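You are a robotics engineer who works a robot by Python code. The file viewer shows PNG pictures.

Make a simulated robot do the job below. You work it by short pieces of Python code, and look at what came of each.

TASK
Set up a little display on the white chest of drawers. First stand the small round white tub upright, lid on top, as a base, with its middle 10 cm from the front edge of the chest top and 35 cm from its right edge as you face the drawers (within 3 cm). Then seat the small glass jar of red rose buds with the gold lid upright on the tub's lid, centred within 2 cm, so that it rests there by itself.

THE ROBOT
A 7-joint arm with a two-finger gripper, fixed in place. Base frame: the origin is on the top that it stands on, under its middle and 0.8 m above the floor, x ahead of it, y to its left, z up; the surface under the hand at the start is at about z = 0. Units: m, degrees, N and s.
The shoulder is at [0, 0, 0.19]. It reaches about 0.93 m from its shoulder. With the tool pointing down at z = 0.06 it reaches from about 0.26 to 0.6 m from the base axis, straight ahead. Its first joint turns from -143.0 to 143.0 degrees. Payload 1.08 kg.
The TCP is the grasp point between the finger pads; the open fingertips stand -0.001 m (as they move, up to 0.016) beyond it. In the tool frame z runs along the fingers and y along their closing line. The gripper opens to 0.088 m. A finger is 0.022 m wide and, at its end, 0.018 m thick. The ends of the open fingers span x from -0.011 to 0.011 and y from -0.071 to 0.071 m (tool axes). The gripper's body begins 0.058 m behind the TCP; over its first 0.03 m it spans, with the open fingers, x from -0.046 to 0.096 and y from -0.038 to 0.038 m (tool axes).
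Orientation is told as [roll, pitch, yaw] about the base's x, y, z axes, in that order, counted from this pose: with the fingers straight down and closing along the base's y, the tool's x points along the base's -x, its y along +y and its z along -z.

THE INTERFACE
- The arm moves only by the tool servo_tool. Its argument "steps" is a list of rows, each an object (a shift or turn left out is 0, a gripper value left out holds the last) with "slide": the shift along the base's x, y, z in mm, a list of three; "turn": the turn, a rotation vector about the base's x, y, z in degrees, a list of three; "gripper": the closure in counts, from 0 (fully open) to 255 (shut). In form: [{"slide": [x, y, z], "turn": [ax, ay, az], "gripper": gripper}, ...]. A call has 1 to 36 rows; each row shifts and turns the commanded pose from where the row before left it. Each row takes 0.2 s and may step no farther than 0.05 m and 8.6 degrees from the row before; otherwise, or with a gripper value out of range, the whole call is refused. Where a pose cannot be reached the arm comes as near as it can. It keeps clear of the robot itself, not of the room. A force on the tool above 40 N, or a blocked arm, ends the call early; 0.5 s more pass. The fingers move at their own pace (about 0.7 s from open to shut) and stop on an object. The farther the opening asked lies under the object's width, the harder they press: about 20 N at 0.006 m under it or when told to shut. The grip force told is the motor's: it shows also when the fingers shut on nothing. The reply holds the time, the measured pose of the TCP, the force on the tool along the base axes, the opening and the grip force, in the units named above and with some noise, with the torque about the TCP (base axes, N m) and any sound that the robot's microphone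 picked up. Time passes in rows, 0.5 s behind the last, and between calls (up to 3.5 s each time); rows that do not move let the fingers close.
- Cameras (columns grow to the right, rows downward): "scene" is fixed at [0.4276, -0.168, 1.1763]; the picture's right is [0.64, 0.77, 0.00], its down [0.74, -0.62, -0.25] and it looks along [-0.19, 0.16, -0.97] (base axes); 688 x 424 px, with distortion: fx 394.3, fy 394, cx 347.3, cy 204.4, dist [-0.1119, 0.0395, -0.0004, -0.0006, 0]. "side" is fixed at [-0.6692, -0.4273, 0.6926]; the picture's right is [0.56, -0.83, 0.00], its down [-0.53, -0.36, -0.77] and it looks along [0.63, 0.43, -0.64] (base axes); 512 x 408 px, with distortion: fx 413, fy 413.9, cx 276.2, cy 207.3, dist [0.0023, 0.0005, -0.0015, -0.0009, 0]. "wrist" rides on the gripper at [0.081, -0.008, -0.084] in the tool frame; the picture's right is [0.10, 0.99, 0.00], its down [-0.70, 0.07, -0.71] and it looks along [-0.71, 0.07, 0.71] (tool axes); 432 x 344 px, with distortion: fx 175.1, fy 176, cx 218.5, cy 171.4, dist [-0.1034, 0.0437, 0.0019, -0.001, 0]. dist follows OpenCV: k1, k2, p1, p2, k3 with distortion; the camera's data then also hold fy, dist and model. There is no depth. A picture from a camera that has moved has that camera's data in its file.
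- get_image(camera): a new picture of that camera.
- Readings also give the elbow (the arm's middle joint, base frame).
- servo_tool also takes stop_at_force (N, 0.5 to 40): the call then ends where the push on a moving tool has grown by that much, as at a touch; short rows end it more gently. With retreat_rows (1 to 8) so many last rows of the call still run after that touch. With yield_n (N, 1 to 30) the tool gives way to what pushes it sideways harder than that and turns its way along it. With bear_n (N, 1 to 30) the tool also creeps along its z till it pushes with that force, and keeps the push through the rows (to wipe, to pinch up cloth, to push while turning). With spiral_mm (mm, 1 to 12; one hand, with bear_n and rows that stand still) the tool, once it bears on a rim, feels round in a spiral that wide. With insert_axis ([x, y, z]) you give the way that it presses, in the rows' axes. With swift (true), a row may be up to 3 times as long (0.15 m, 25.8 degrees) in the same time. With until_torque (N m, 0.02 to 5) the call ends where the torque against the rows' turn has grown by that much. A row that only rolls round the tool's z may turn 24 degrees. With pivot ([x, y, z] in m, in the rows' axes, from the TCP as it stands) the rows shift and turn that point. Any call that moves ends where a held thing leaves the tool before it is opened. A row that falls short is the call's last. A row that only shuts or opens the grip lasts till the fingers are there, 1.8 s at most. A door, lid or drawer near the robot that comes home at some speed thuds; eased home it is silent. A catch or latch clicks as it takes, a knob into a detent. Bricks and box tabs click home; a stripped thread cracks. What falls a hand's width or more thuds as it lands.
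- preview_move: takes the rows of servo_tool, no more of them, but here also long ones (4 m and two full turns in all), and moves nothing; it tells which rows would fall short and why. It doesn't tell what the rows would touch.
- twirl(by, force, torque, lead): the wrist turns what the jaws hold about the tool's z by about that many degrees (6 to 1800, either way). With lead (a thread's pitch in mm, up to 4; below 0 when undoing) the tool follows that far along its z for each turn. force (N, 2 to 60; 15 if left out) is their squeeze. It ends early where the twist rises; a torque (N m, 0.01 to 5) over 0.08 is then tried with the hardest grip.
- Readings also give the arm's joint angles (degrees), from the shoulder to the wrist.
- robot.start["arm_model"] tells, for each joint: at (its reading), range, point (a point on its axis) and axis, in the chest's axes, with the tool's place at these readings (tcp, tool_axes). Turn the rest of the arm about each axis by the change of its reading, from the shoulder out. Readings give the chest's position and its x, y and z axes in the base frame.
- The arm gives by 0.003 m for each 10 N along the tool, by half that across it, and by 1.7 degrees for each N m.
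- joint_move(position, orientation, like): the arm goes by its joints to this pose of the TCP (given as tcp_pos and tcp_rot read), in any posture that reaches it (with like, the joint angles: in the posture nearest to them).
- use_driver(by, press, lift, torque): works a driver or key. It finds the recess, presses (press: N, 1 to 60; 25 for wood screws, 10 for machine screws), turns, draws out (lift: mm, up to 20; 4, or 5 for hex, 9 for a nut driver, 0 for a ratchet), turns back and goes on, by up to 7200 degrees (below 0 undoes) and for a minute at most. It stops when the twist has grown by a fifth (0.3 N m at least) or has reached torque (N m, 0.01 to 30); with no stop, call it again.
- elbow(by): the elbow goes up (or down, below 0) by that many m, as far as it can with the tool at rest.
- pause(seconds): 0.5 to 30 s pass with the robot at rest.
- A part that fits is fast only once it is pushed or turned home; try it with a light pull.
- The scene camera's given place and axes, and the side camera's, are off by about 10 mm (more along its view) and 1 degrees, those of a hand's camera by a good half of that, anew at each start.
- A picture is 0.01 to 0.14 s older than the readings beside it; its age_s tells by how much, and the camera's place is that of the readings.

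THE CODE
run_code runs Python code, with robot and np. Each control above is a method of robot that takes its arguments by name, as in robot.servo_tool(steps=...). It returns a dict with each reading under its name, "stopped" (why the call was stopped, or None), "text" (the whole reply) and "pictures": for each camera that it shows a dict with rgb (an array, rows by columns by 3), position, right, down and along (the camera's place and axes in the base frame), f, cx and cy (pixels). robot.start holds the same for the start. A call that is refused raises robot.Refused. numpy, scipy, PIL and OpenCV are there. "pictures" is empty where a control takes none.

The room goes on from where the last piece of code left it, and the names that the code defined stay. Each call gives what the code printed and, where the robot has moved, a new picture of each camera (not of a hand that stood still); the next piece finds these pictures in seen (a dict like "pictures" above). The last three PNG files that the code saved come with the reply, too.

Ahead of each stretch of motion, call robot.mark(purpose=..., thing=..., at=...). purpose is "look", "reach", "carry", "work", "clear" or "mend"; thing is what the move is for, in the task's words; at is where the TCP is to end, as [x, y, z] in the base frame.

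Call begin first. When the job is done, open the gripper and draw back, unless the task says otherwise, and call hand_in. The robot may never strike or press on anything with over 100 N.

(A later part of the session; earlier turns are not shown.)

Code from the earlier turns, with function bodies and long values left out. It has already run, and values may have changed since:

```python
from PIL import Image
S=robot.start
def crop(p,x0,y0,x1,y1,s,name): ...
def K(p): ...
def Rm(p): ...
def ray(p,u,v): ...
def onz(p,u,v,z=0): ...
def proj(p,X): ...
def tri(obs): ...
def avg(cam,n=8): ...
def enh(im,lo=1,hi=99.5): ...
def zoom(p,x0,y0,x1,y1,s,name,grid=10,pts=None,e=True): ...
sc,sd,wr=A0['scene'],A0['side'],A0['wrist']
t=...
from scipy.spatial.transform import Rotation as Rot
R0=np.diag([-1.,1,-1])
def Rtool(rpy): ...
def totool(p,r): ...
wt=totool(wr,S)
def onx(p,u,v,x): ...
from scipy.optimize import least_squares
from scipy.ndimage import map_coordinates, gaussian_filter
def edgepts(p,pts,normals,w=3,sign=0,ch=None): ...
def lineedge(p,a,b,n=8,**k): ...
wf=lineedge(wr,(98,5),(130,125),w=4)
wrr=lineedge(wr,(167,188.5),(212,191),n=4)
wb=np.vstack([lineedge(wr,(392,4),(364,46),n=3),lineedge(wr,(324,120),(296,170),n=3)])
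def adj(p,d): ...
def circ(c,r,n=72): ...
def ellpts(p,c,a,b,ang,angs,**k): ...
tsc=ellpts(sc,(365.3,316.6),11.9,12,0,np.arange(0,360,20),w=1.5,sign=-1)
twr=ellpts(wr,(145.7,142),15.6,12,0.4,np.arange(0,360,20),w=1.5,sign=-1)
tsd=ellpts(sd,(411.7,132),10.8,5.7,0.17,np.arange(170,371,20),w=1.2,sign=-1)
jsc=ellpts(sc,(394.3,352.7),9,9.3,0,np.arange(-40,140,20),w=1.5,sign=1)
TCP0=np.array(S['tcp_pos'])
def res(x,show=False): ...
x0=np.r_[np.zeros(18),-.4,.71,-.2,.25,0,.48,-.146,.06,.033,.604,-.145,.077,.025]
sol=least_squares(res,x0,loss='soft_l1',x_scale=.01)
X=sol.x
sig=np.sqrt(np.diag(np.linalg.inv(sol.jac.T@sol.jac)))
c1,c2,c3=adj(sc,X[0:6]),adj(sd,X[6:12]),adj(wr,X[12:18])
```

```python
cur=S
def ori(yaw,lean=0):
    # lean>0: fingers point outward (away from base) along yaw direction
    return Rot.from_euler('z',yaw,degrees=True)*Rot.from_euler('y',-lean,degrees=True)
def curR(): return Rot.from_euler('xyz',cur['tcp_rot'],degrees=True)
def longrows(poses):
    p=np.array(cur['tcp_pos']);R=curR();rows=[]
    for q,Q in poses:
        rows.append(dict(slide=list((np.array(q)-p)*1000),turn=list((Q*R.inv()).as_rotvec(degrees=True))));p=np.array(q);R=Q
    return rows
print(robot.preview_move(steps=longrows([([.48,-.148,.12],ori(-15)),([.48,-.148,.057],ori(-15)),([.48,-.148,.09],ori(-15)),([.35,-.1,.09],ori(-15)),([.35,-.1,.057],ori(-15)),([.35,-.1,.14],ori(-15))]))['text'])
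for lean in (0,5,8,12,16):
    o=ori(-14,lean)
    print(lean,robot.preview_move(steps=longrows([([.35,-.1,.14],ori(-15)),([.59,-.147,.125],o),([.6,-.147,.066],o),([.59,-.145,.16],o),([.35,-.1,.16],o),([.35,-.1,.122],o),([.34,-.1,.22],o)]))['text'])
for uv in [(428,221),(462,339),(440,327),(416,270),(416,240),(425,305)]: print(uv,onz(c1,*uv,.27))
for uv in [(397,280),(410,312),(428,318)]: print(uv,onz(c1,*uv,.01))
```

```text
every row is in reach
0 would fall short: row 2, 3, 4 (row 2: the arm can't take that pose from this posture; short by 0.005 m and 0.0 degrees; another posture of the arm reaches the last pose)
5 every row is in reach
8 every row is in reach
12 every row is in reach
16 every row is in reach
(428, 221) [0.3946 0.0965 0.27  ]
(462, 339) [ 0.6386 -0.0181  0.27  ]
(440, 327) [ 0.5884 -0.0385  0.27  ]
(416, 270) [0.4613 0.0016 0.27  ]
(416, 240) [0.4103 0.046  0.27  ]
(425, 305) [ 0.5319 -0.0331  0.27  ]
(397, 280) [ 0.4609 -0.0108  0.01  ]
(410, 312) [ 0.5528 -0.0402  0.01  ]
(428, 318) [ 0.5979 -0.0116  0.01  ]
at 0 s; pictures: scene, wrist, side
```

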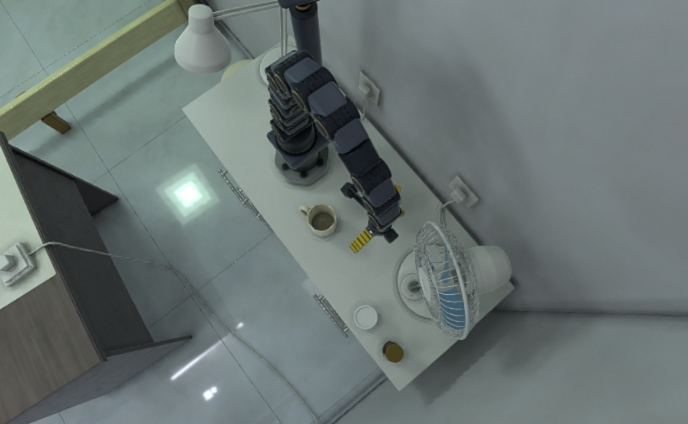

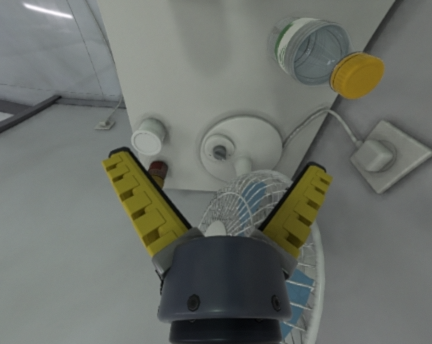

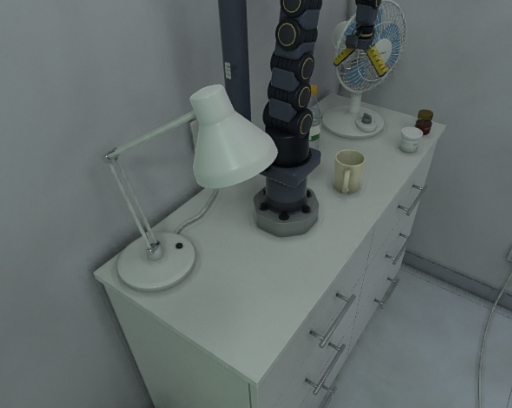

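```python
from scipy.spatial.transform import Slerp
def path(ctrl,R1=None,n=10,grip=None,p0=None,Rs=None):
    p0=np.array(cur['tcp_pos']) if p0 is None else np.array(p0)
    Rs=curR() if Rs is None else Rs
    R1=Rs if R1 is None else R1
    C=np.array([p0]+[np.array(c,float) for c in ctrl])
    def bez(t):
        Q=C.copy()
        while len(Q)>1: Q=Q[:-1]*(1-t)+Q[1:]*t
        return Q[0]
    T=np.linspace(0,1,400);B=np.array([bez(t) for t in T]);L=np.r_[0,np.cumsum(np.linalg.norm(np.diff(B,axis=0),axis=1))]
    s=(1-np.cos(np.pi*np.arange(n+1)/n))/2
    pts=np.c_[[np.interp(s*L[-1],L,B[:,i]) for i in range(3)]].T
    rv=(R1*Rs.inv()).as_rotvec(degrees=True)
    rows=[]
    for i in range(n):
        r=dict(slide=[float(v) for v in (pts[i+1]-pts[i])*1000],turn=[float(v) for v in rv*(s[i+1]-s[i])])
        if grip is not None: r['gripper']=int(grip)
        rows.append(r)
    return rows
def go(rows,**k):
    global cur
    cur=robot.servo_tool(steps=rows,**k); print(cur['text']); return cur
robot.mark(purpose='reach',thing='small round white tub',at=[.48,-.148,.058])
rows=path([[.37,-.09,.25],[.48,-.148,.20],[.48,-.148,.115]],ori(-15),n=12)
go(rows)
```

```text
time: 2.9
tcp_pos: [0.4808, -0.1471, 0.116]
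tcp_rot: [-0.2, 0.2, -14.7]
wrist_force: [0.5, -0.2, 1.2]
torque: [-0.01, 0.01, -0.02]
finger_gap: 0.0881
finger_force: 0.1
joint angles: [13.2, 19.7, 3.3, 16.4, -4.4, 18.4, -1.7]
elbow: [0.3494, -0.1056, 0.4507]
joints allow a turn about the tool's z of: [170.0, -170.0]
chest position: [0.0005, -0.0017, 0.2744]
chest axes: [[1.0, 0.0, 0.0], [0.0, 1.0, 0.0], [0.0, 0.0, 1.0]]
at 3 s; pictures: scene, wrist, side
```

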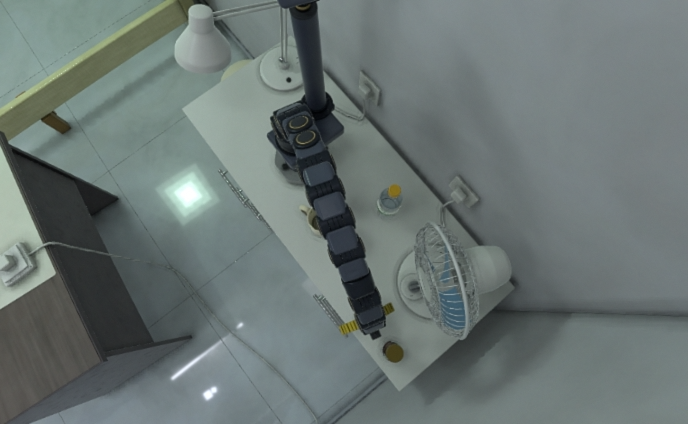

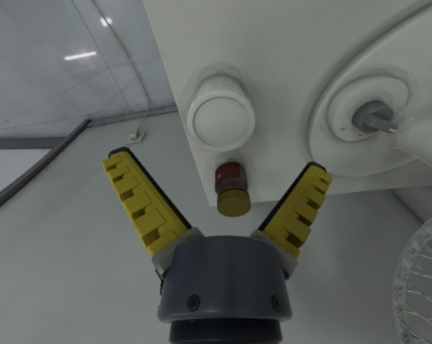

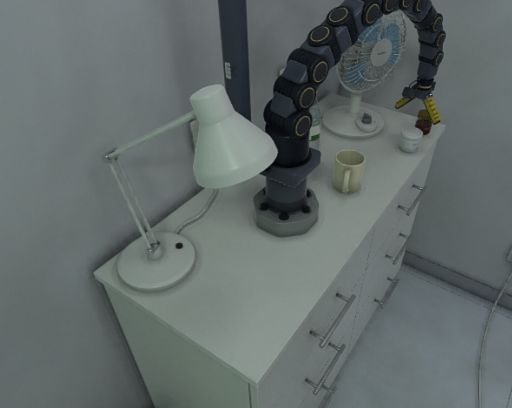

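```python
S1=cur; w1=avg('wrist',6); sd1=avg('side',6)
def wadj(p,d,r):
    # d: correction expressed in base frame at the start pose -> carry with the tool
    Rr=Rtool(r['tcp_rot'])@Rtool(S['tcp_rot']).T
    return adj(p,np.r_[Rr@d[:3],Rr@d[3:]])
cw=wadj(w1,X[12:18],S1)
pts=np.vstack([proj(cw,circ(X[23:26],X[26],36)),proj(cw,circ(X[27:30],X[30],24)),proj(cw,[[x,X[20],0] for x in np.arange(.4,.7,.02)]),proj(cw,[[X[19],y,0] for y in np.arange(-.2,0.1,.02)])])
zoom(w1,165,55,285,225,6,'a.png',pts=pts)
print(totool(w1,S1)['position'],wt['position'])
```

```text
[ 0.0819 -0.0093 -0.0837] [ 0.0802 -0.01   -0.0842]
at 3 s; pictures: a.png
```

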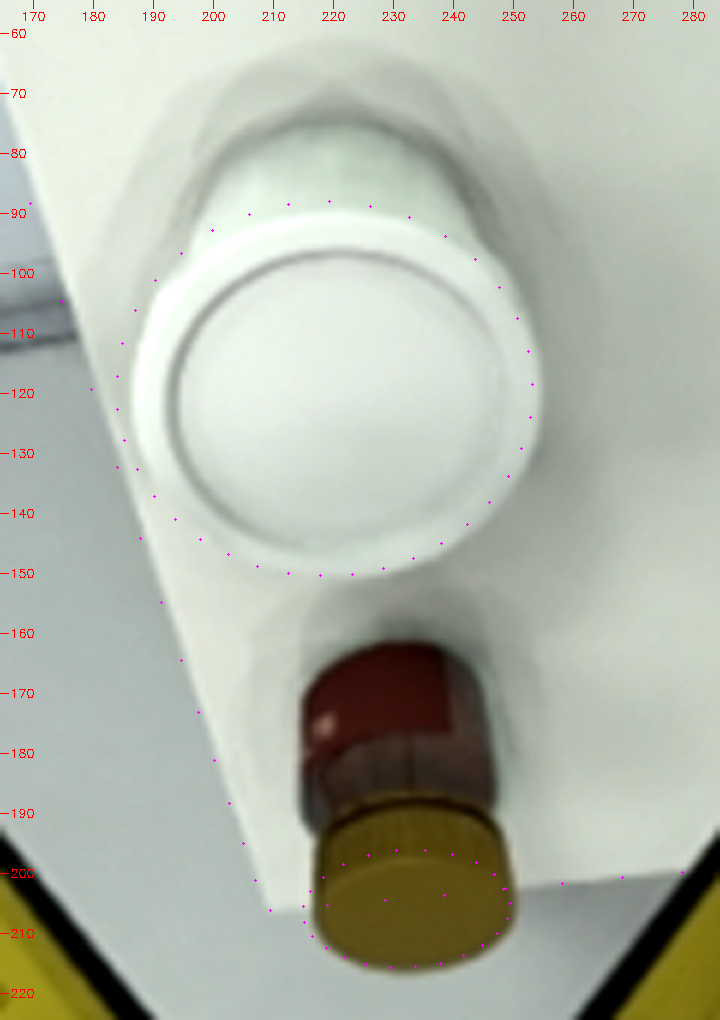

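```python
robot.mark(purpose='reach',thing='small round white tub',at=[.4805,-.1463,.056])
rows=path([[.4805,-.1463,.056]],ori(-15),n=6)+[dict(gripper=255)]
go(rows)
zoom(robot.get_image(camera='wrist')['pictures']['wrist'],120,80,330,260,5,'a.png',e=False)
```

```text
time: 5.3
tcp_pos: [0.4797, -0.147, 0.0551]
tcp_rot: [0.3, 0.0, -15.3]
wrist_force: [0.0, -1.2, 0.2]
torque: [-0.03, 0.06, -0.01]
finger_gap: 0.0638
finger_force: 18.7
joint angles: [12.7, 22.3, 3.8, 16.3, -3.6, 15.9, -2.2]
elbow: [0.3581, -0.1095, 0.4064]
joints allow a turn about the tool's z of: [170.0, -170.0]
chest position: [0.0005, -0.0017, 0.2744]
chest axes: [[1.0, 0.0, 0.0], [0.0, 1.0, 0.0], [0.0, 0.0, 1.0]]
at 5 s; pictures: scene, wrist, side, a.png
```

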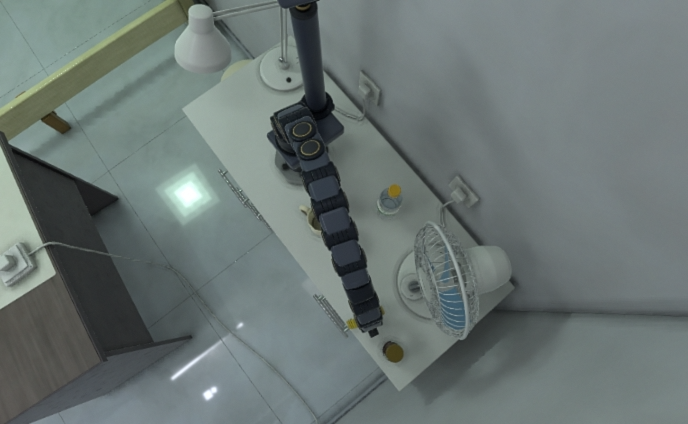

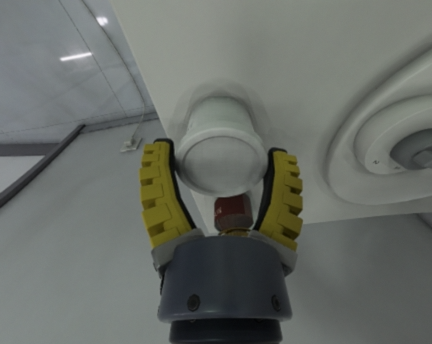

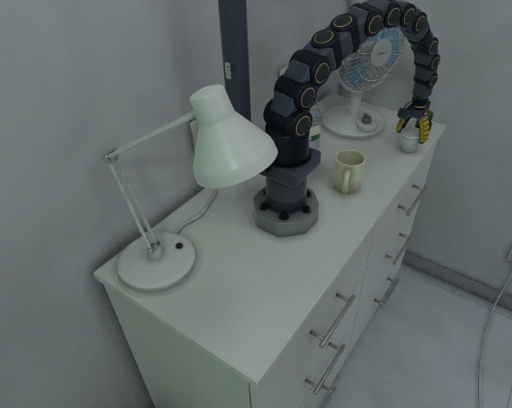

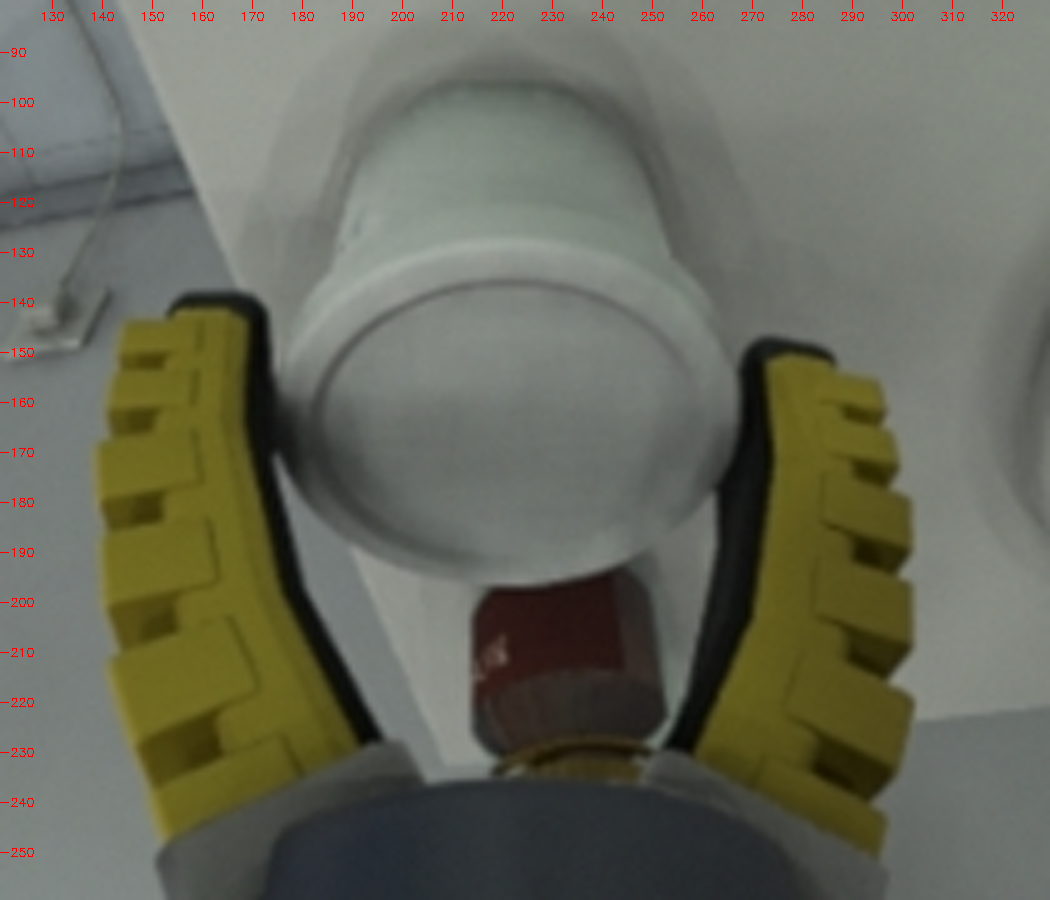

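```python
G1=cur; wg=avg('wrist',4)
robot.mark(purpose='carry',thing='small round white tub',at=[.349,-.101,.055])
rows=path([[.4797,-.147,.105],[.349,-.101,.11],[.349,-.101,.066]],ori(-15.3),n=13)
go(rows)
w2=avg('wrist',4)
Image.fromarray(np.hstack([zoom(wg,150,70,300,240,4,None,e=False),zoom(w2,150,70,300,240,4,None,e=False)])).save('a.png')
```

```text
time: 8.0
tcp_pos: [0.3583, -0.1042, 0.0828]
tcp_rot: [-0.1, -0.1, -15.2]
wrist_force: [-0.5, 0.0, -0.7]
torque: [-0.02, 0.01, -0.03]
finger_gap: 0.0
finger_force: 11.1
joint angles: [15.4, 14.7, 1.3, 28.4, -5.1, 7.4, 2.6]
elbow: [0.2965, -0.0908, 0.4709]
joints allow a turn about the tool's z of: [210.0, -210.0]
chest position: [0.0005, -0.0017, 0.2744]
chest axes: [[1.0, 0.0, 0.0], [0.0, 1.0, 0.0], [0.0, 0.0, 1.0]]
stopped in row 12: the held thing left the tool; the commanded pose is now the measured one
at 8 s; pictures: scene, wrist, side, a.png
```

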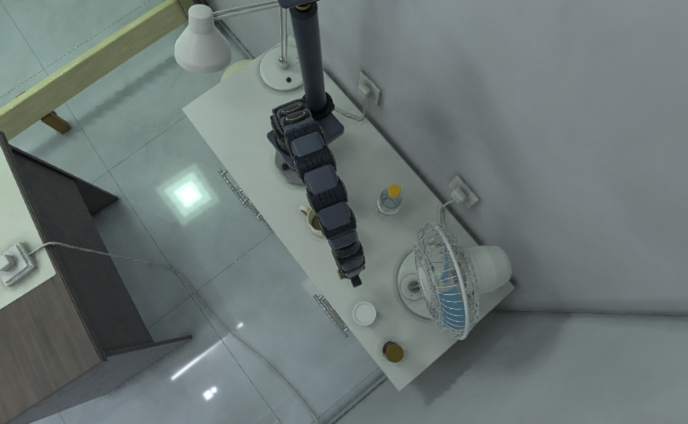

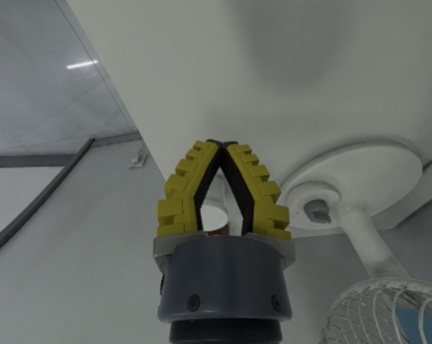

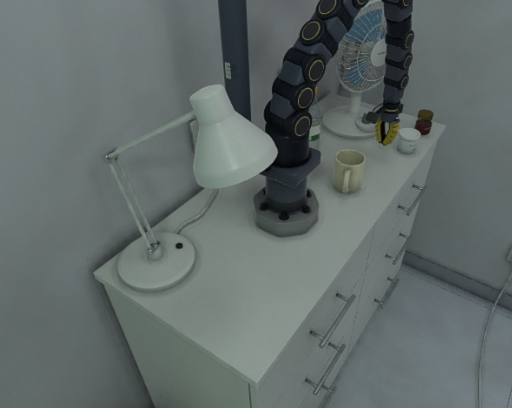

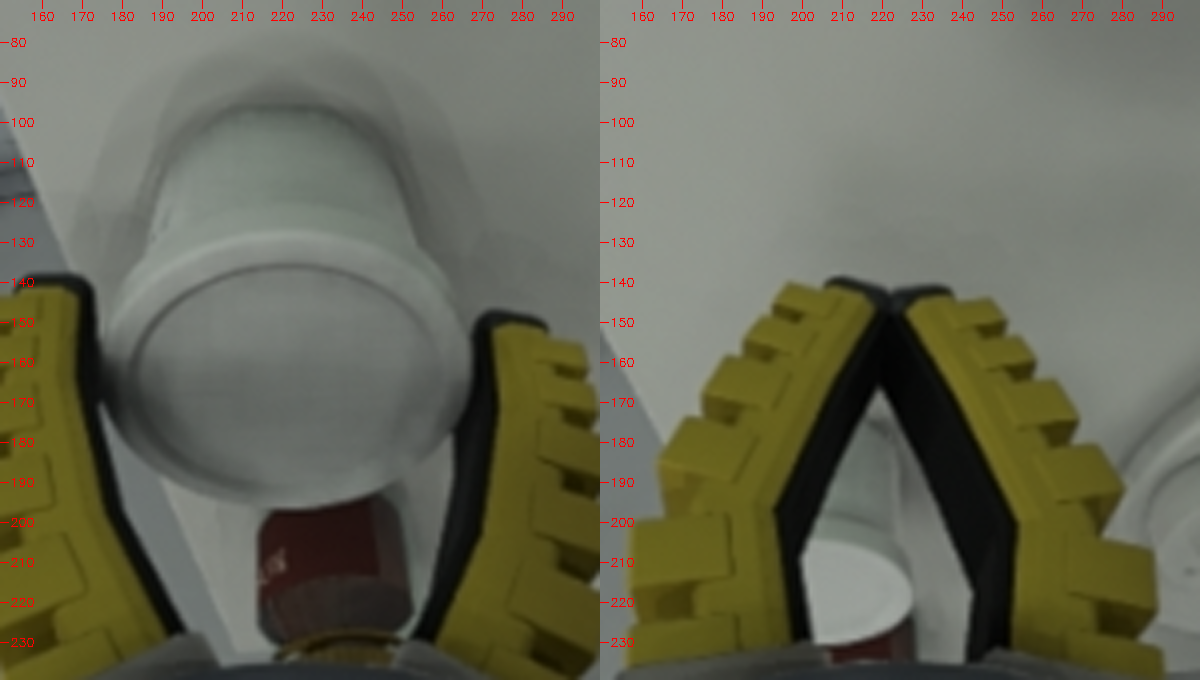

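```python
S2=cur
sc2=avg('scene',6); sd2=avg('side',6)
c1b=adj(sc2,X[0:6]); c2b=adj(sd2,X[6:12])
def fitcirc(c,qs,z):
    Pp=np.array([onz(c,*q,z)[:2] for q in qs])
    s=least_squares(lambda a:np.linalg.norm(Pp-a[:2],axis=1)-a[2],np.r_[Pp.mean(0),.03],loss='soft_l1',f_scale=.0005); return s.x,np.round(s.fun*1000,1)
t2=ellpts(sc2,(363.8,313.5),11.9,12,0,np.arange(0,360,20),w=2.5,sign=-1)
print(fitcirc(c1b,t2,.0605),fitcirc(c1,tsc,.0605))
Image.fromarray(np.hstack([zoom(sc2,335,285,410,370,8,None,pts=t2),zoom(sd2,370,85,445,170,8,None)])).save('a.png')
wT=totool(adj(wr,X[12:18]),S)
Image.fromarray(zoom(wg,130,85,315,260,6,None)).save('b.png')
Image.fromarray(zoom(w2,130,85,315,260,6,None)).save('c.png')
print('grasp')
for uv in [(195,228),(180,198),(173,168),(173,145),(171,140),(253,229),(268,202),(273,172),(273,152)]: print(uv,onx(wT,*uv,.011))
print('shut')
for uv in [(197,232),(194,198),(205,168),(217,146),(252,232),(254,201),(239,168),(226,147)]: print(uv,onx(wT,*uv,.011))
```

```text
(array([ 0.47  , -0.1442,  0.0317]), array([-0.1,  0.1,  0.1,  0.5, -0.3, -0.2, -0.3,  0.1,  0.4, -0.5,  0.4,
        0.4, -7.6, -0.1, -0. ,  0.3,  0.1, -0.3])) (array([ 0.4797, -0.1475,  0.0318]), array([ 0.7,  0.5,  0.1,  0.1, -0.2, -0.3, -0.3,  0.3, -0.4, -0. ,  0.3,
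        0.6,  0.4, -0.2, -0.3, -0.6, -0.4, -0. ]))
grasp
(195, 228) [ 0.011  -0.0132 -0.0544]
(180, 198) [ 0.011  -0.0217 -0.0394]
(173, 168) [ 0.011  -0.0286 -0.0193]
(173, 145) [ 0.011  -0.0324  0.0017]
(171, 140) [ 0.011  -0.0347  0.0069]
(253, 229) [ 0.011   0.0122 -0.0538]
(268, 202) [ 0.011   0.0221 -0.0388]
(273, 172) [ 0.011   0.0299 -0.0167]
(273, 152) [0.011  0.0345 0.0028]
shut
(197, 232) [ 0.011  -0.0122 -0.0562]
(194, 198) [ 0.011  -0.015  -0.0388]
(205, 168) [ 0.011  -0.0107 -0.0175]
(217, 146) [ 0.011  -0.0038  0.0042]
(252, 232) [ 0.011   0.0116 -0.0552]
(254, 201) [ 0.011   0.0149 -0.0386]
(239, 168) [ 0.011   0.0092 -0.0155]
(226, 147) [0.011  0.0022 0.0039]
at 8 s; pictures: a.png, b.png, c.png
```

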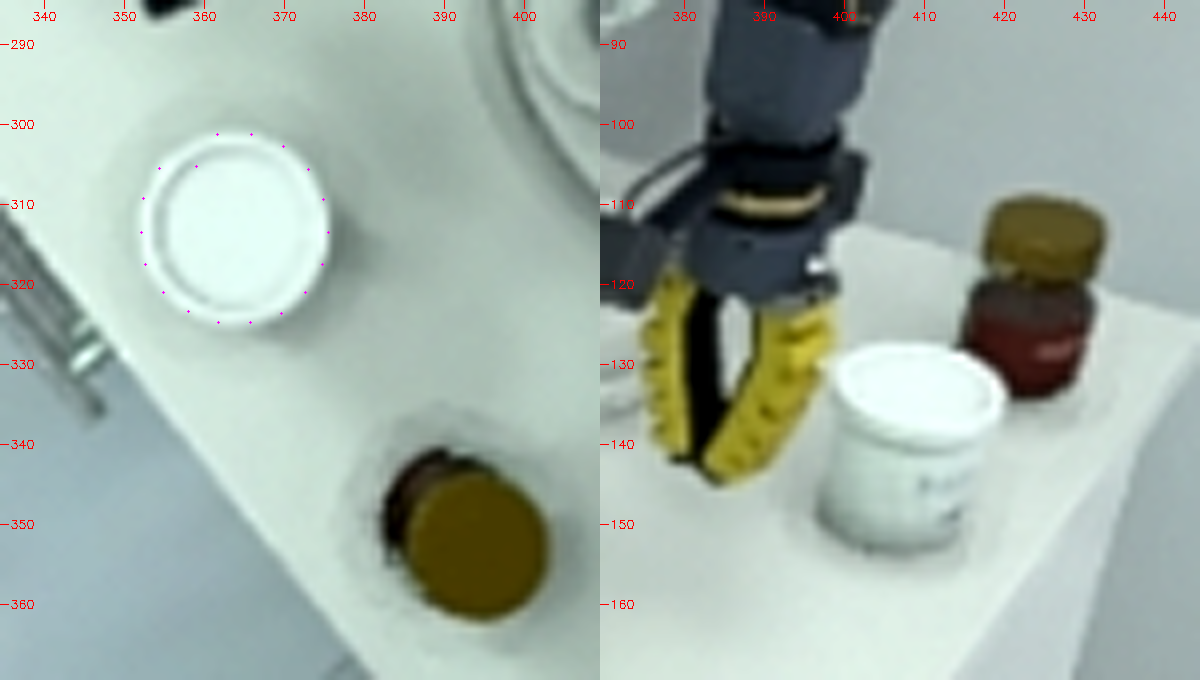

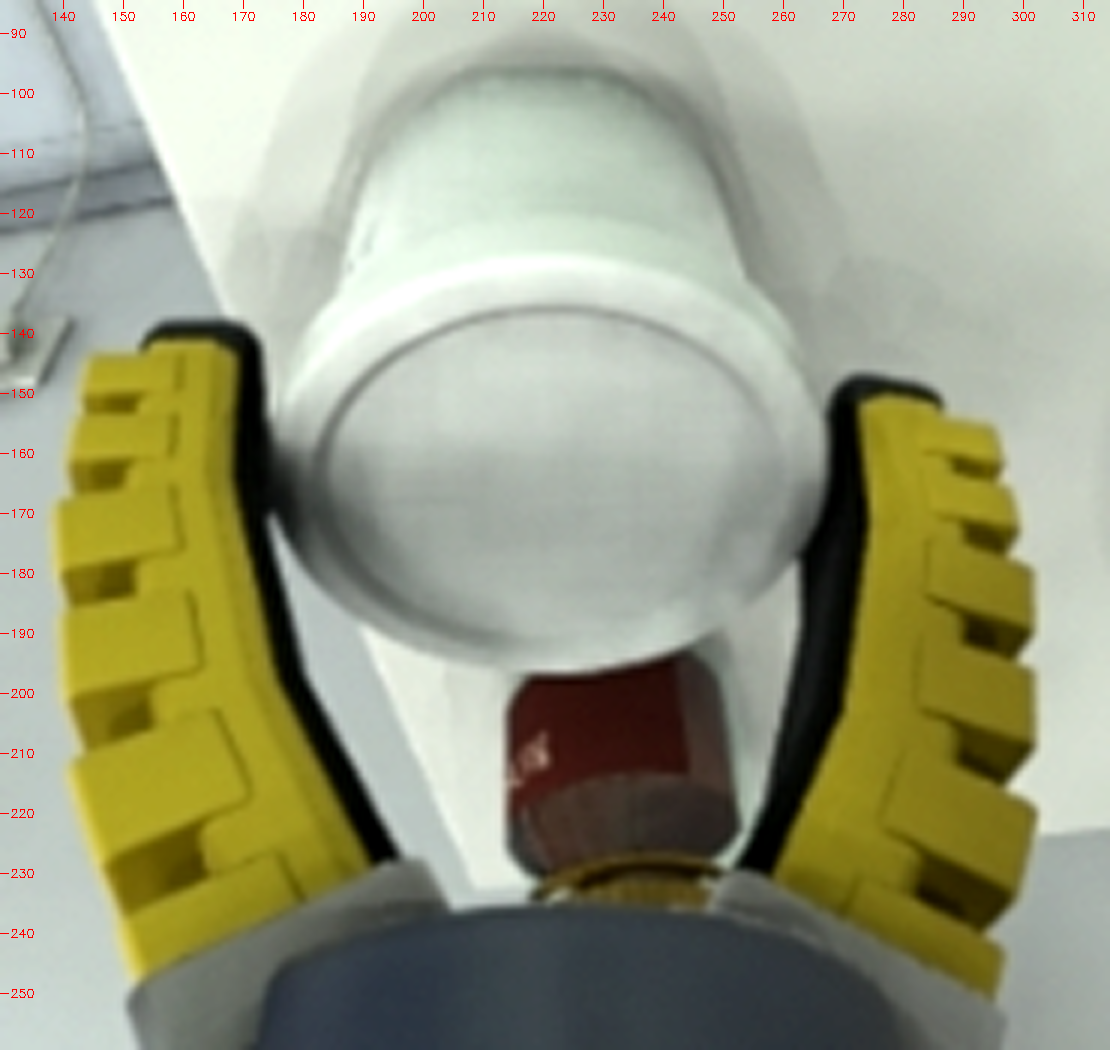

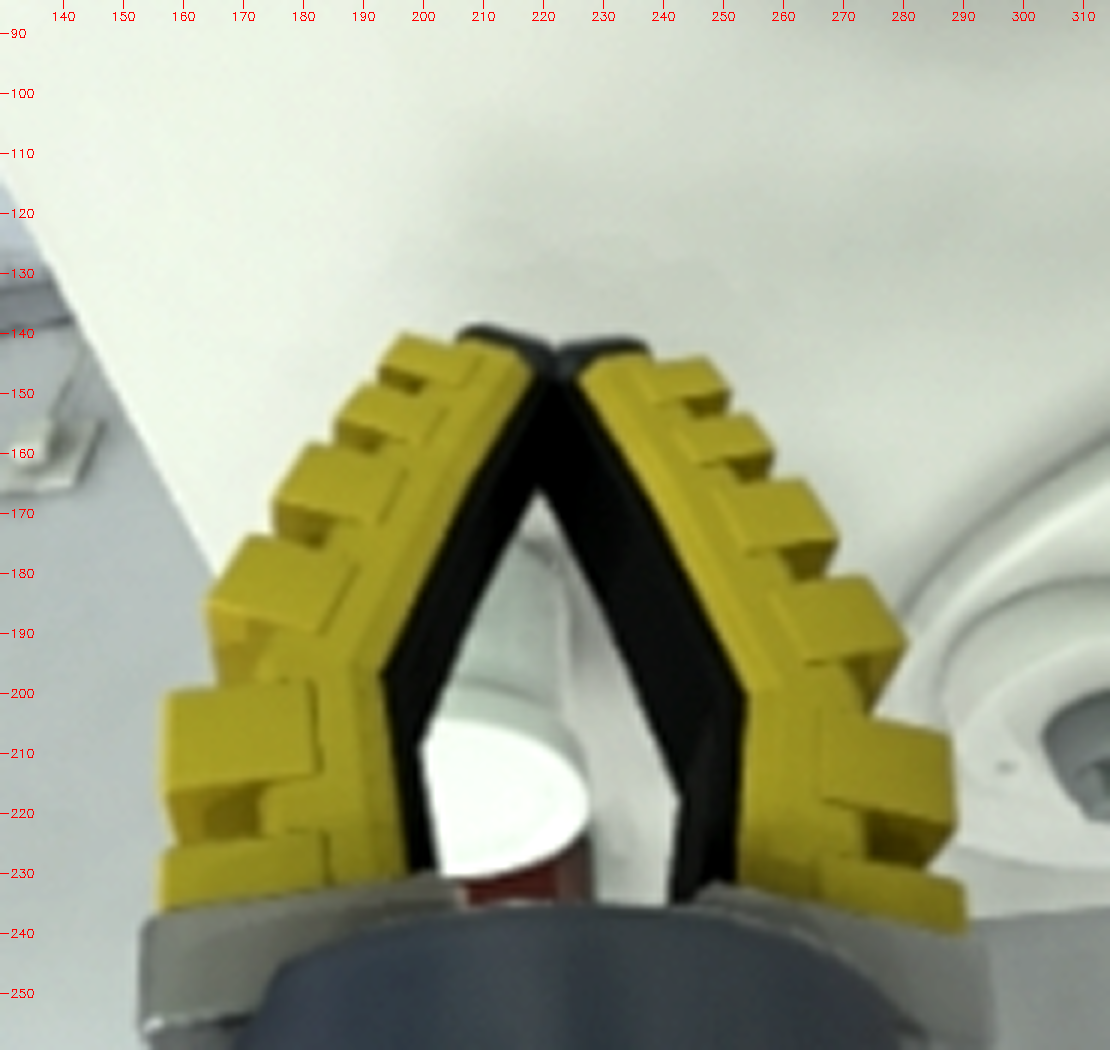

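```python
cg=wadj(wg,X[12:18],G1)
tg=ellpts(wg,(221.5,162),45.5,35,0.03,np.r_[np.arange(30,151,15),np.arange(230,311,16)],w=2.5,sign=-1)
print('grasp',fitcirc(cg,tg,.0605),fitcirc(cg,tg,.058)[0],G1['tcp_pos'])
t1=ellpts(w1,(220.6,120),34.2,30.4,0,np.r_[np.arange(0,181,15),np.arange(240,301,15)],w=2,sign=-1)
print('above',fitcirc(cw,t1,.0605),fitcirc(cw,t1,.058)[0])
c2w=wadj(w2,X[12:18],S2)
pts=np.vstack([proj(c2w,circ([.4705,-.1435,.0605],.0318,36))])
pts2=np.vstack([proj(cg,circ([.480,-.1468,z],r,48)) for z,r in ((.0605,.0318),(0,.0285))]+[tg])
Image.fromarray(np.hstack([zoom(w2,170,150,260,250,6,None,pts=pts)[:600],zoom(wg,160,85,280,205,5,None,pts=pts2)])).save('a.png')
print(robot.preview_move(steps=longrows([([.47,-.143,.1],ori(-15)),([.47,-.143,.036],ori(-15)),([.47,-.143,.06],ori(-15)),([.35,-.1,.06],ori(-15)),([.35,-.1,.034],ori(-15)),([.35,-.1,.14],ori(-15))]))['text'])
```

```text
grasp (array([ 0.4814, -0.145 ,  0.0315]), array([ 1.5, -0. , -0.5, -0.2, -0.1,  2.8,  2.4, -1.5, -1.1,  0.4,  0.4,
        0.1,  0. , -0.2, -0.6])) [ 0.4839 -0.1453  0.0324] [0.4797, -0.147, 0.0551]
above (array([ 0.4807, -0.1457,  0.0314]), array([-0.2,  0.1,  0. ,  0.2,  0.3,  0.3, -0.3, -0.1, -0.5, -2.2,  0.5,
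        0.3,  0.3, -0. , -0.1,  0. ,  0. , -0.2])) [ 0.4822 -0.1458  0.0319]
every row is in reach
at 8 s; pictures: scene, wrist, side, a.png
```

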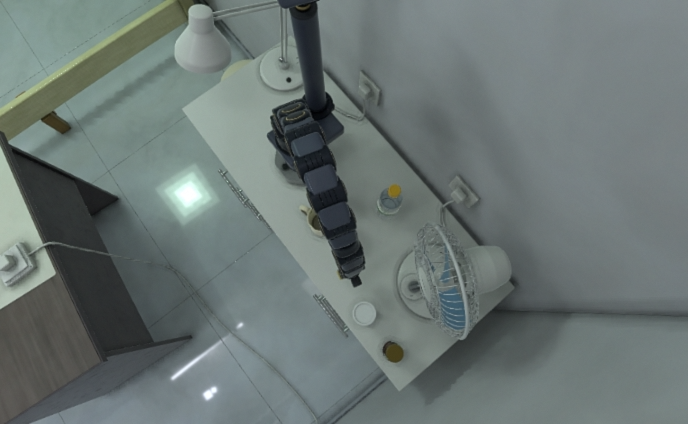

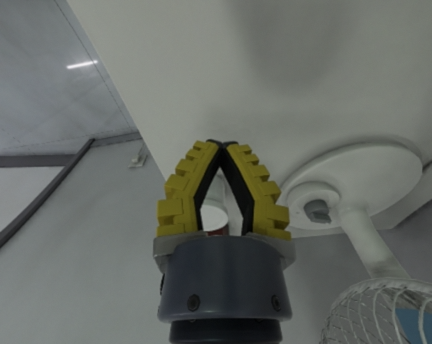

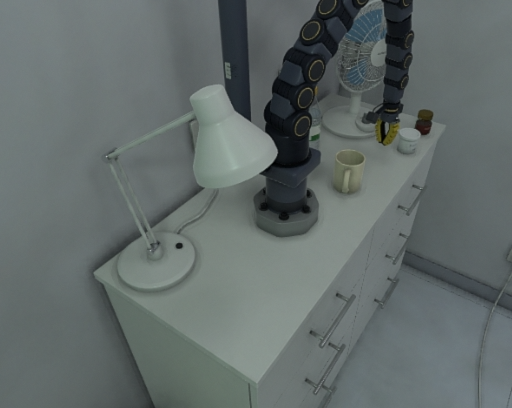

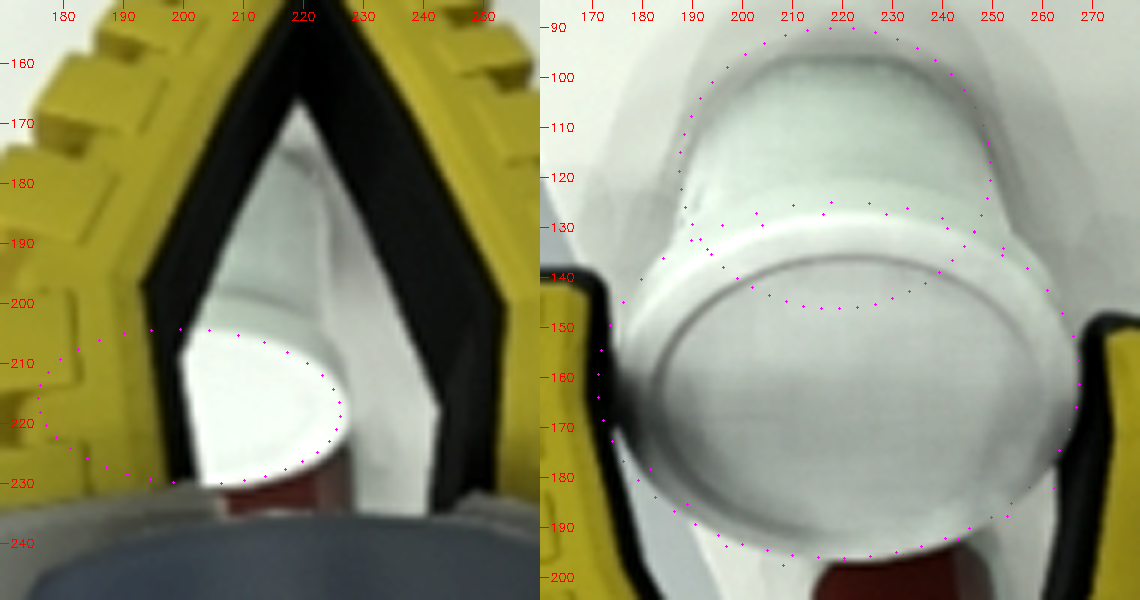

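```python
T=[.4714,-.1425,.0365]
robot.mark(purpose='mend',thing='small round white tub',at=T)
rows=path([[.41,-.122,.115],[T[0],T[1],.135],[T[0],T[1],.10],T],ori(-15),n=14,grip=0)+[dict(gripper=0)]*0
go(rows+[dict(gripper=255)])
G2=cur; wg2=avg('wrist',4)
Image.fromarray(zoom(wg2,120,85,325,260,5,None)).save('b.png')
```

```text
time: 12.1
tcp_pos: [0.473, -0.1424, 0.0361]
tcp_rot: [-0.1, -0.1, -15.2]
wrist_force: [-0.2, -0.4, -0.2]
torque: [0.01, -0.01, -0.03]
finger_gap: 0.0752
finger_force: 14.1
joint angles: [12.7, 22.7, 3.6, 17.0, -4.0, 14.5, -1.3]
elbow: [0.3592, -0.1082, 0.3948]
joints allow a turn about the tool's z of: [170.0, -170.0]
chest position: [0.0005, -0.0017, 0.2744]
chest axes: [[1.0, 0.0, 0.0], [0.0, 1.0, 0.0], [0.0, 0.0, 1.0]]
at 12 s; pictures: scene, wrist, side, b.png
```

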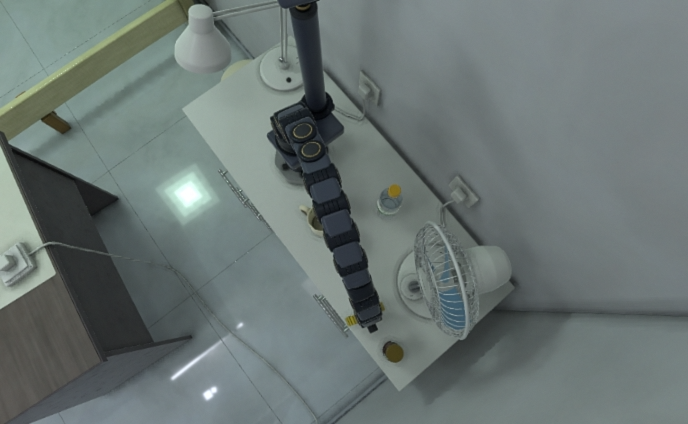

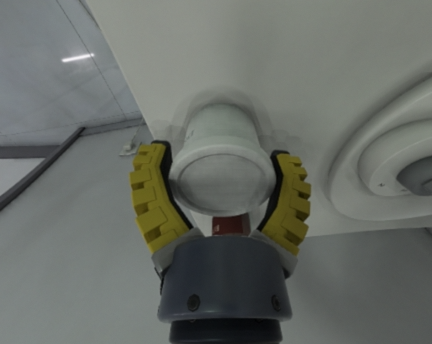

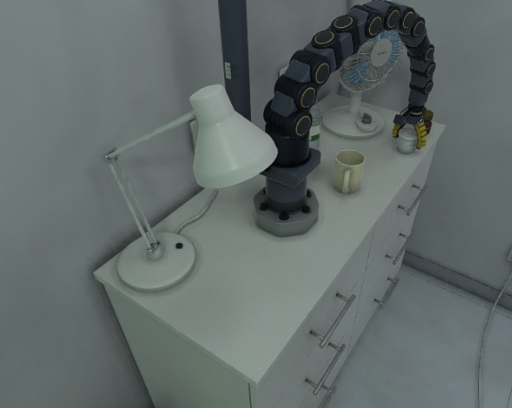

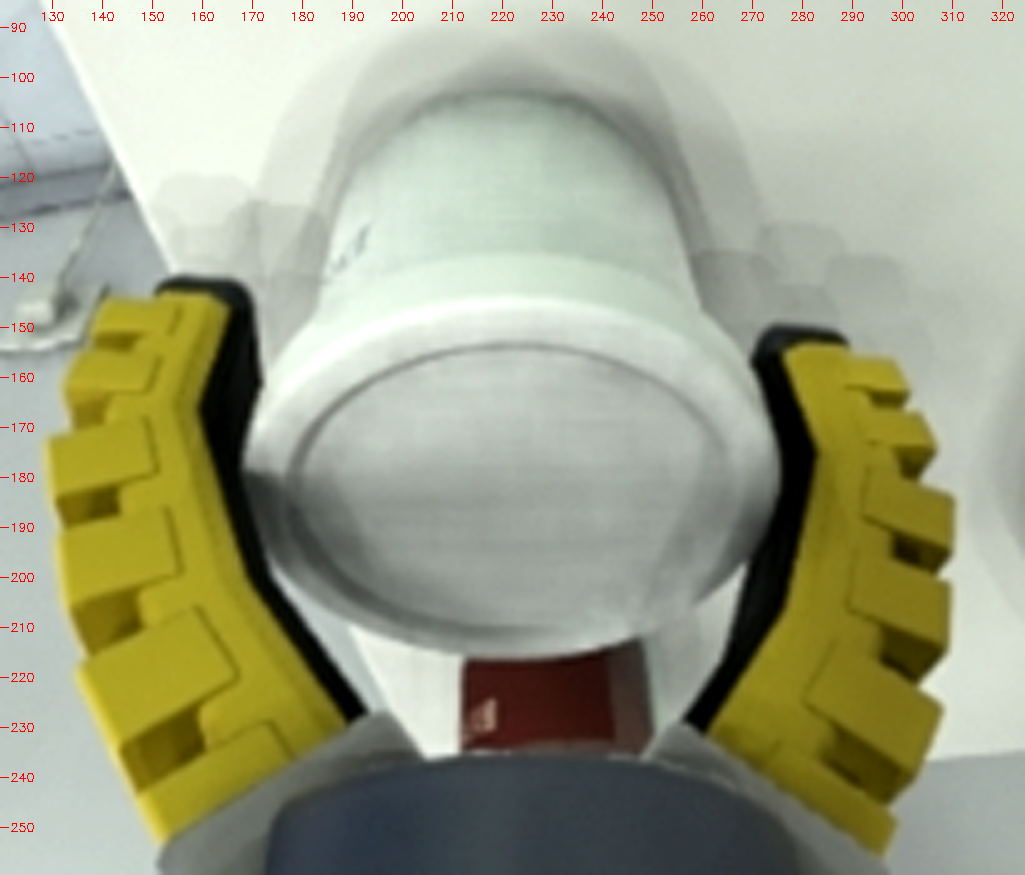

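```python
cur=robot.pause(seconds=1.0); print(cur['text'])
wg3=avg('wrist',4)
Image.fromarray(zoom(wg3,120,85,325,260,5,None)).save('b.png')
for uv in [(193,227),(174,200),(165,167),(169,146),(256,229),(271,205),(278,176),(272,155)]: print(uv,onx(wT,*uv,.011))
```

```text
time: 13.1
tcp_pos: [0.473, -0.1424, 0.0362]
tcp_rot: [-0.1, -0.1, -15.2]
wrist_force: [0.3, -0.1, -0.2]
mean force: [-0.21, 0.06, 0.15]
torque: [-0.01, 0.02, 0.0]
finger_gap: 0.0752
finger_force: 14.2
joint angles: [12.7, 22.7, 3.6, 17.0, -4.0, 14.5, -1.3]
elbow: [0.3592, -0.1082, 0.3948]
chest position: [0.0005, -0.0017, 0.2744]
chest axes: [[1.0, 0.0, 0.0], [0.0, 1.0, 0.0], [0.0, 0.0, 1.0]]
(193, 227) [ 0.011 -0.014 -0.054]
(174, 200) [ 0.011  -0.0243 -0.0407]
(165, 167) [ 0.011  -0.0331 -0.0189]
(169, 146) [ 0.011  -0.0347  0.0003]
(256, 229) [ 0.011   0.0136 -0.0537]
(271, 205) [ 0.011   0.0234 -0.0405]
(278, 176) [ 0.011   0.0323 -0.0198]
(272, 155) [ 0.011   0.033  -0.0005]
at 13 s; pictures: scene, wrist, side, b.png
```

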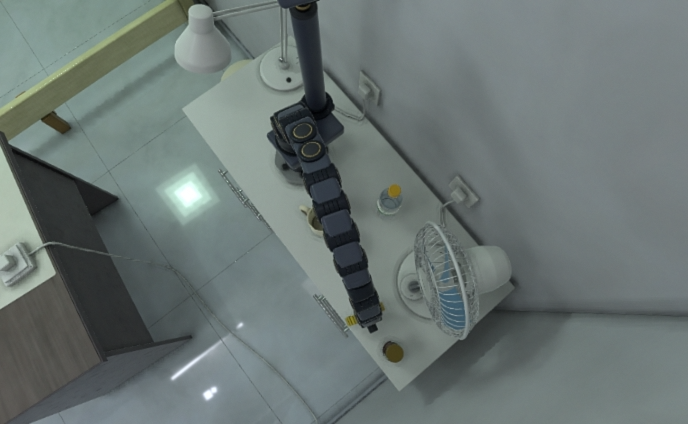

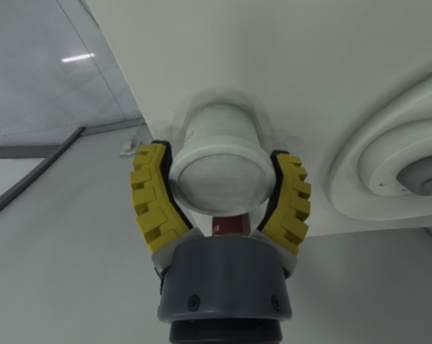

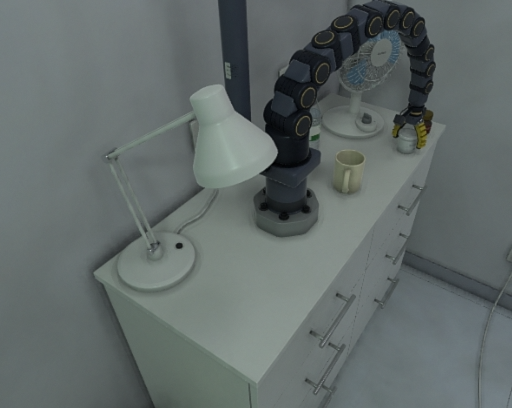

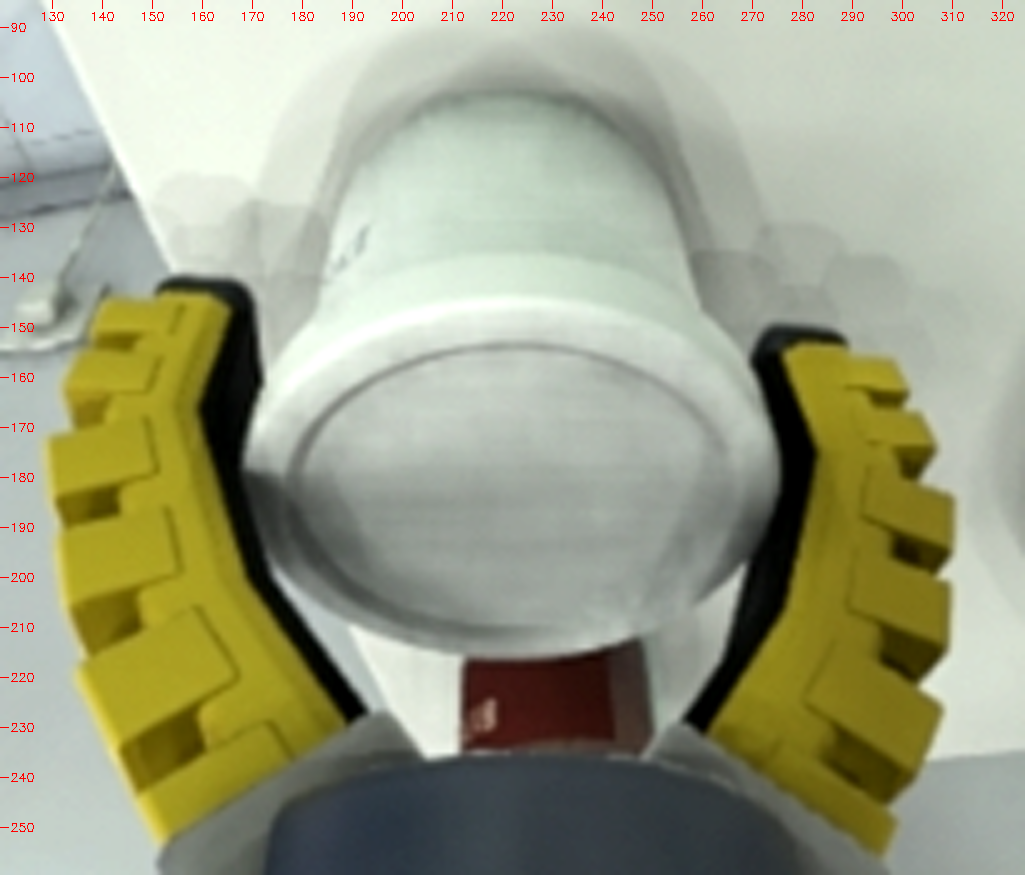

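```python
robot.mark(purpose='carry',thing='small round white tub',at=[.35,-.101,.036])
go(path([[.472,-.142,.051]],n=4)+[{},{},{}])
wl=avg('wrist',4)
Image.fromarray(np.hstack([zoom(wg3,140,85,305,245,4,None),zoom(wl,140,85,305,245,4,None)])).save('b.png')
```

```text
time: 14.6
tcp_pos: [0.4718, -0.1416, 0.0526]
tcp_rot: [-0.1, 0.0, -15.2]
wrist_force: [-0.6, -0.1, -1.7]
mean force: [0.1, 0.35, -1.34]
torque: [-0.01, 0.0, 0.0]
finger_gap: 0.0752
finger_force: 14.2
joint angles: [12.8, 21.8, 3.5, 17.4, -4.2, 14.9, -1.0]
elbow: [0.3564, -0.108, 0.4107]
joints allow a turn about the tool's z of: [170.0, -170.0]
chest position: [0.0005, -0.0017, 0.2744]
chest axes: [[1.0, 0.0, 0.0], [0.0, 1.0, 0.0], [0.0, 0.0, 1.0]]
at 15 s; pictures: scene, wrist, side, b.png
```

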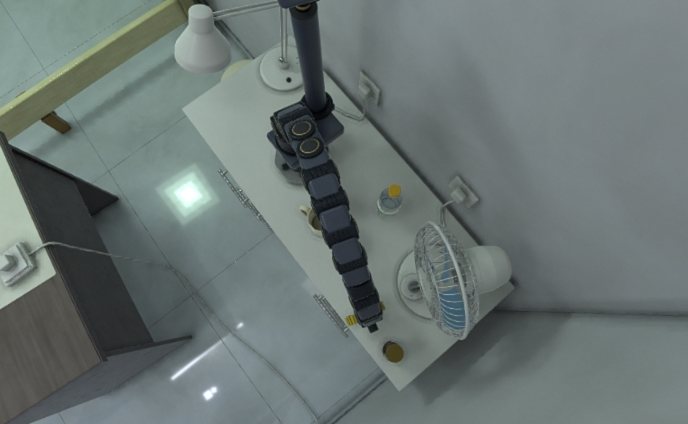

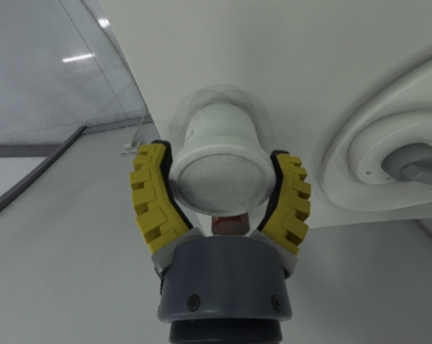

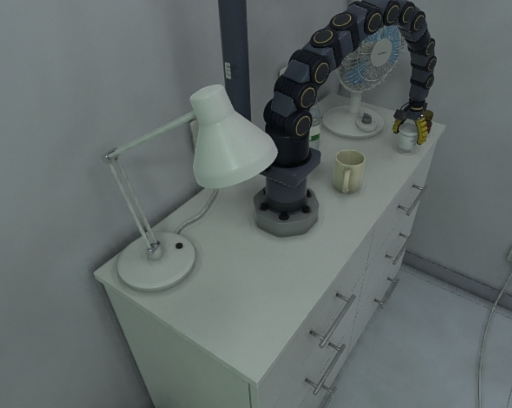

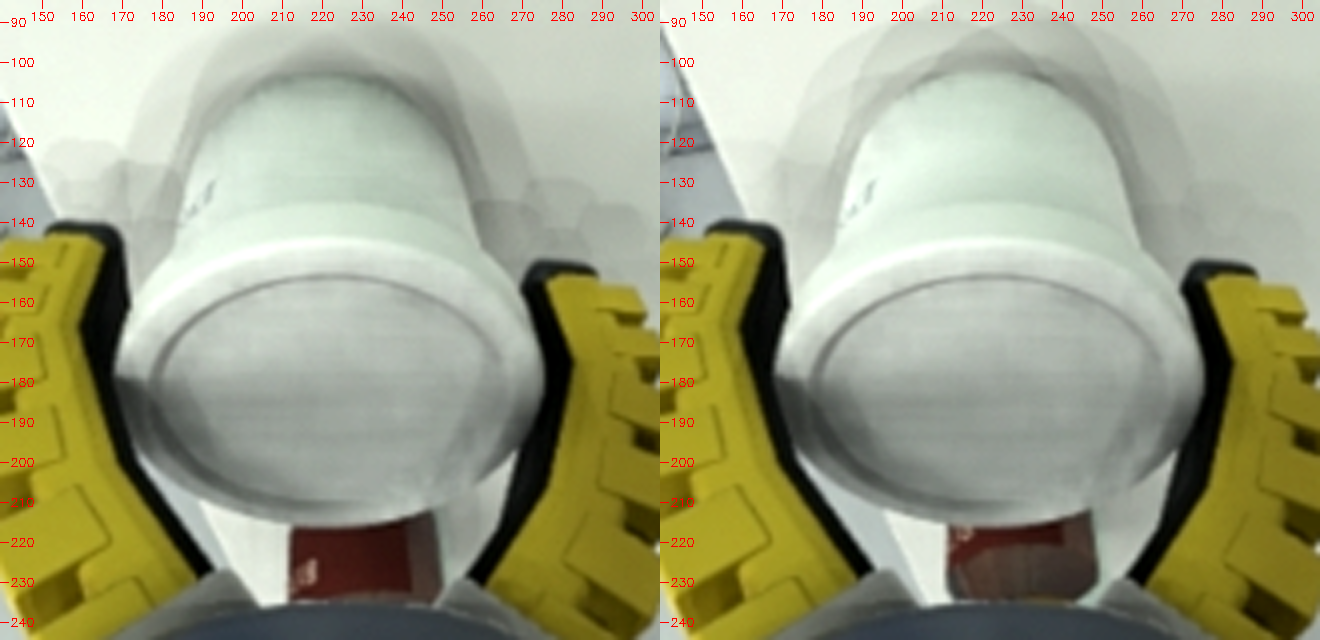

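```python
robot.mark(purpose='carry',thing='small round white tub',at=[.3495,-.101,.036])
go(path([[.44,-.132,.063],[.3495,-.101,.066],[.3495,-.101,.043]],n=10))
if cur['stopped'] is None and cur['finger_gap']>.07:
    p=np.array(cur['tcp_pos']); dz=(.0342-p[2])*1000
    go([dict(slide=[0,0,dz/3])]*3+[{},{}],stop_at_force=3)
wp=avg('wrist',4)
Image.fromarray(np.hstack([zoom(wl,140,85,305,245,4,None),zoom(wp,140,85,305,245,4,None)])).save('b.png')
```

```text
time: 17.1
tcp_pos: [0.3496, -0.1018, 0.0433]
tcp_rot: [-0.1, -0.1, -15.2]
wrist_force: [-0.3, -0.5, -1.4]
torque: [-0.01, -0.03, 0.0]
finger_gap: 0.0752
finger_force: 13.4
joint angles: [15.7, 16.8, 0.9, 28.9, -5.3, 4.7, 3.1]
elbow: [0.311, -0.097, 0.4352]
joints allow a turn about the tool's z of: [220.0, -210.0]
chest position: [0.0005, -0.0017, 0.2744]
chest axes: [[1.0, 0.0, 0.0], [0.0, 1.0, 0.0], [0.0, 0.0, 1.0]]
time: 18.4
tcp_pos: [0.3507, -0.1008, 0.0365]
tcp_rot: [-0.1, 0.0, -15.2]
wrist_force: [0.8, -0.1, -0.4]
torque: [0.0, 0.0, 0.01]
finger_gap: 0.0752
finger_force: 13.5
joint angles: [15.7, 17.1, 0.9, 28.8, -5.3, 4.4, 3.2]
elbow: [0.3098, -0.0949, 0.4289]
joints allow a turn about the tool's z of: [220.0, -210.0]
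chest position: [0.0005, -0.0017, 0.2744]
chest axes: [[1.0, 0.0, 0.0], [0.0, 1.0, 0.0], [0.0, 0.0, 1.0]]
stopped in row 4: the force on the tool changed by as much as was asked; the commanded pose now lies on the row's line, as far along as the tool got
at 18 s; pictures: scene, wrist, side, b.png
```

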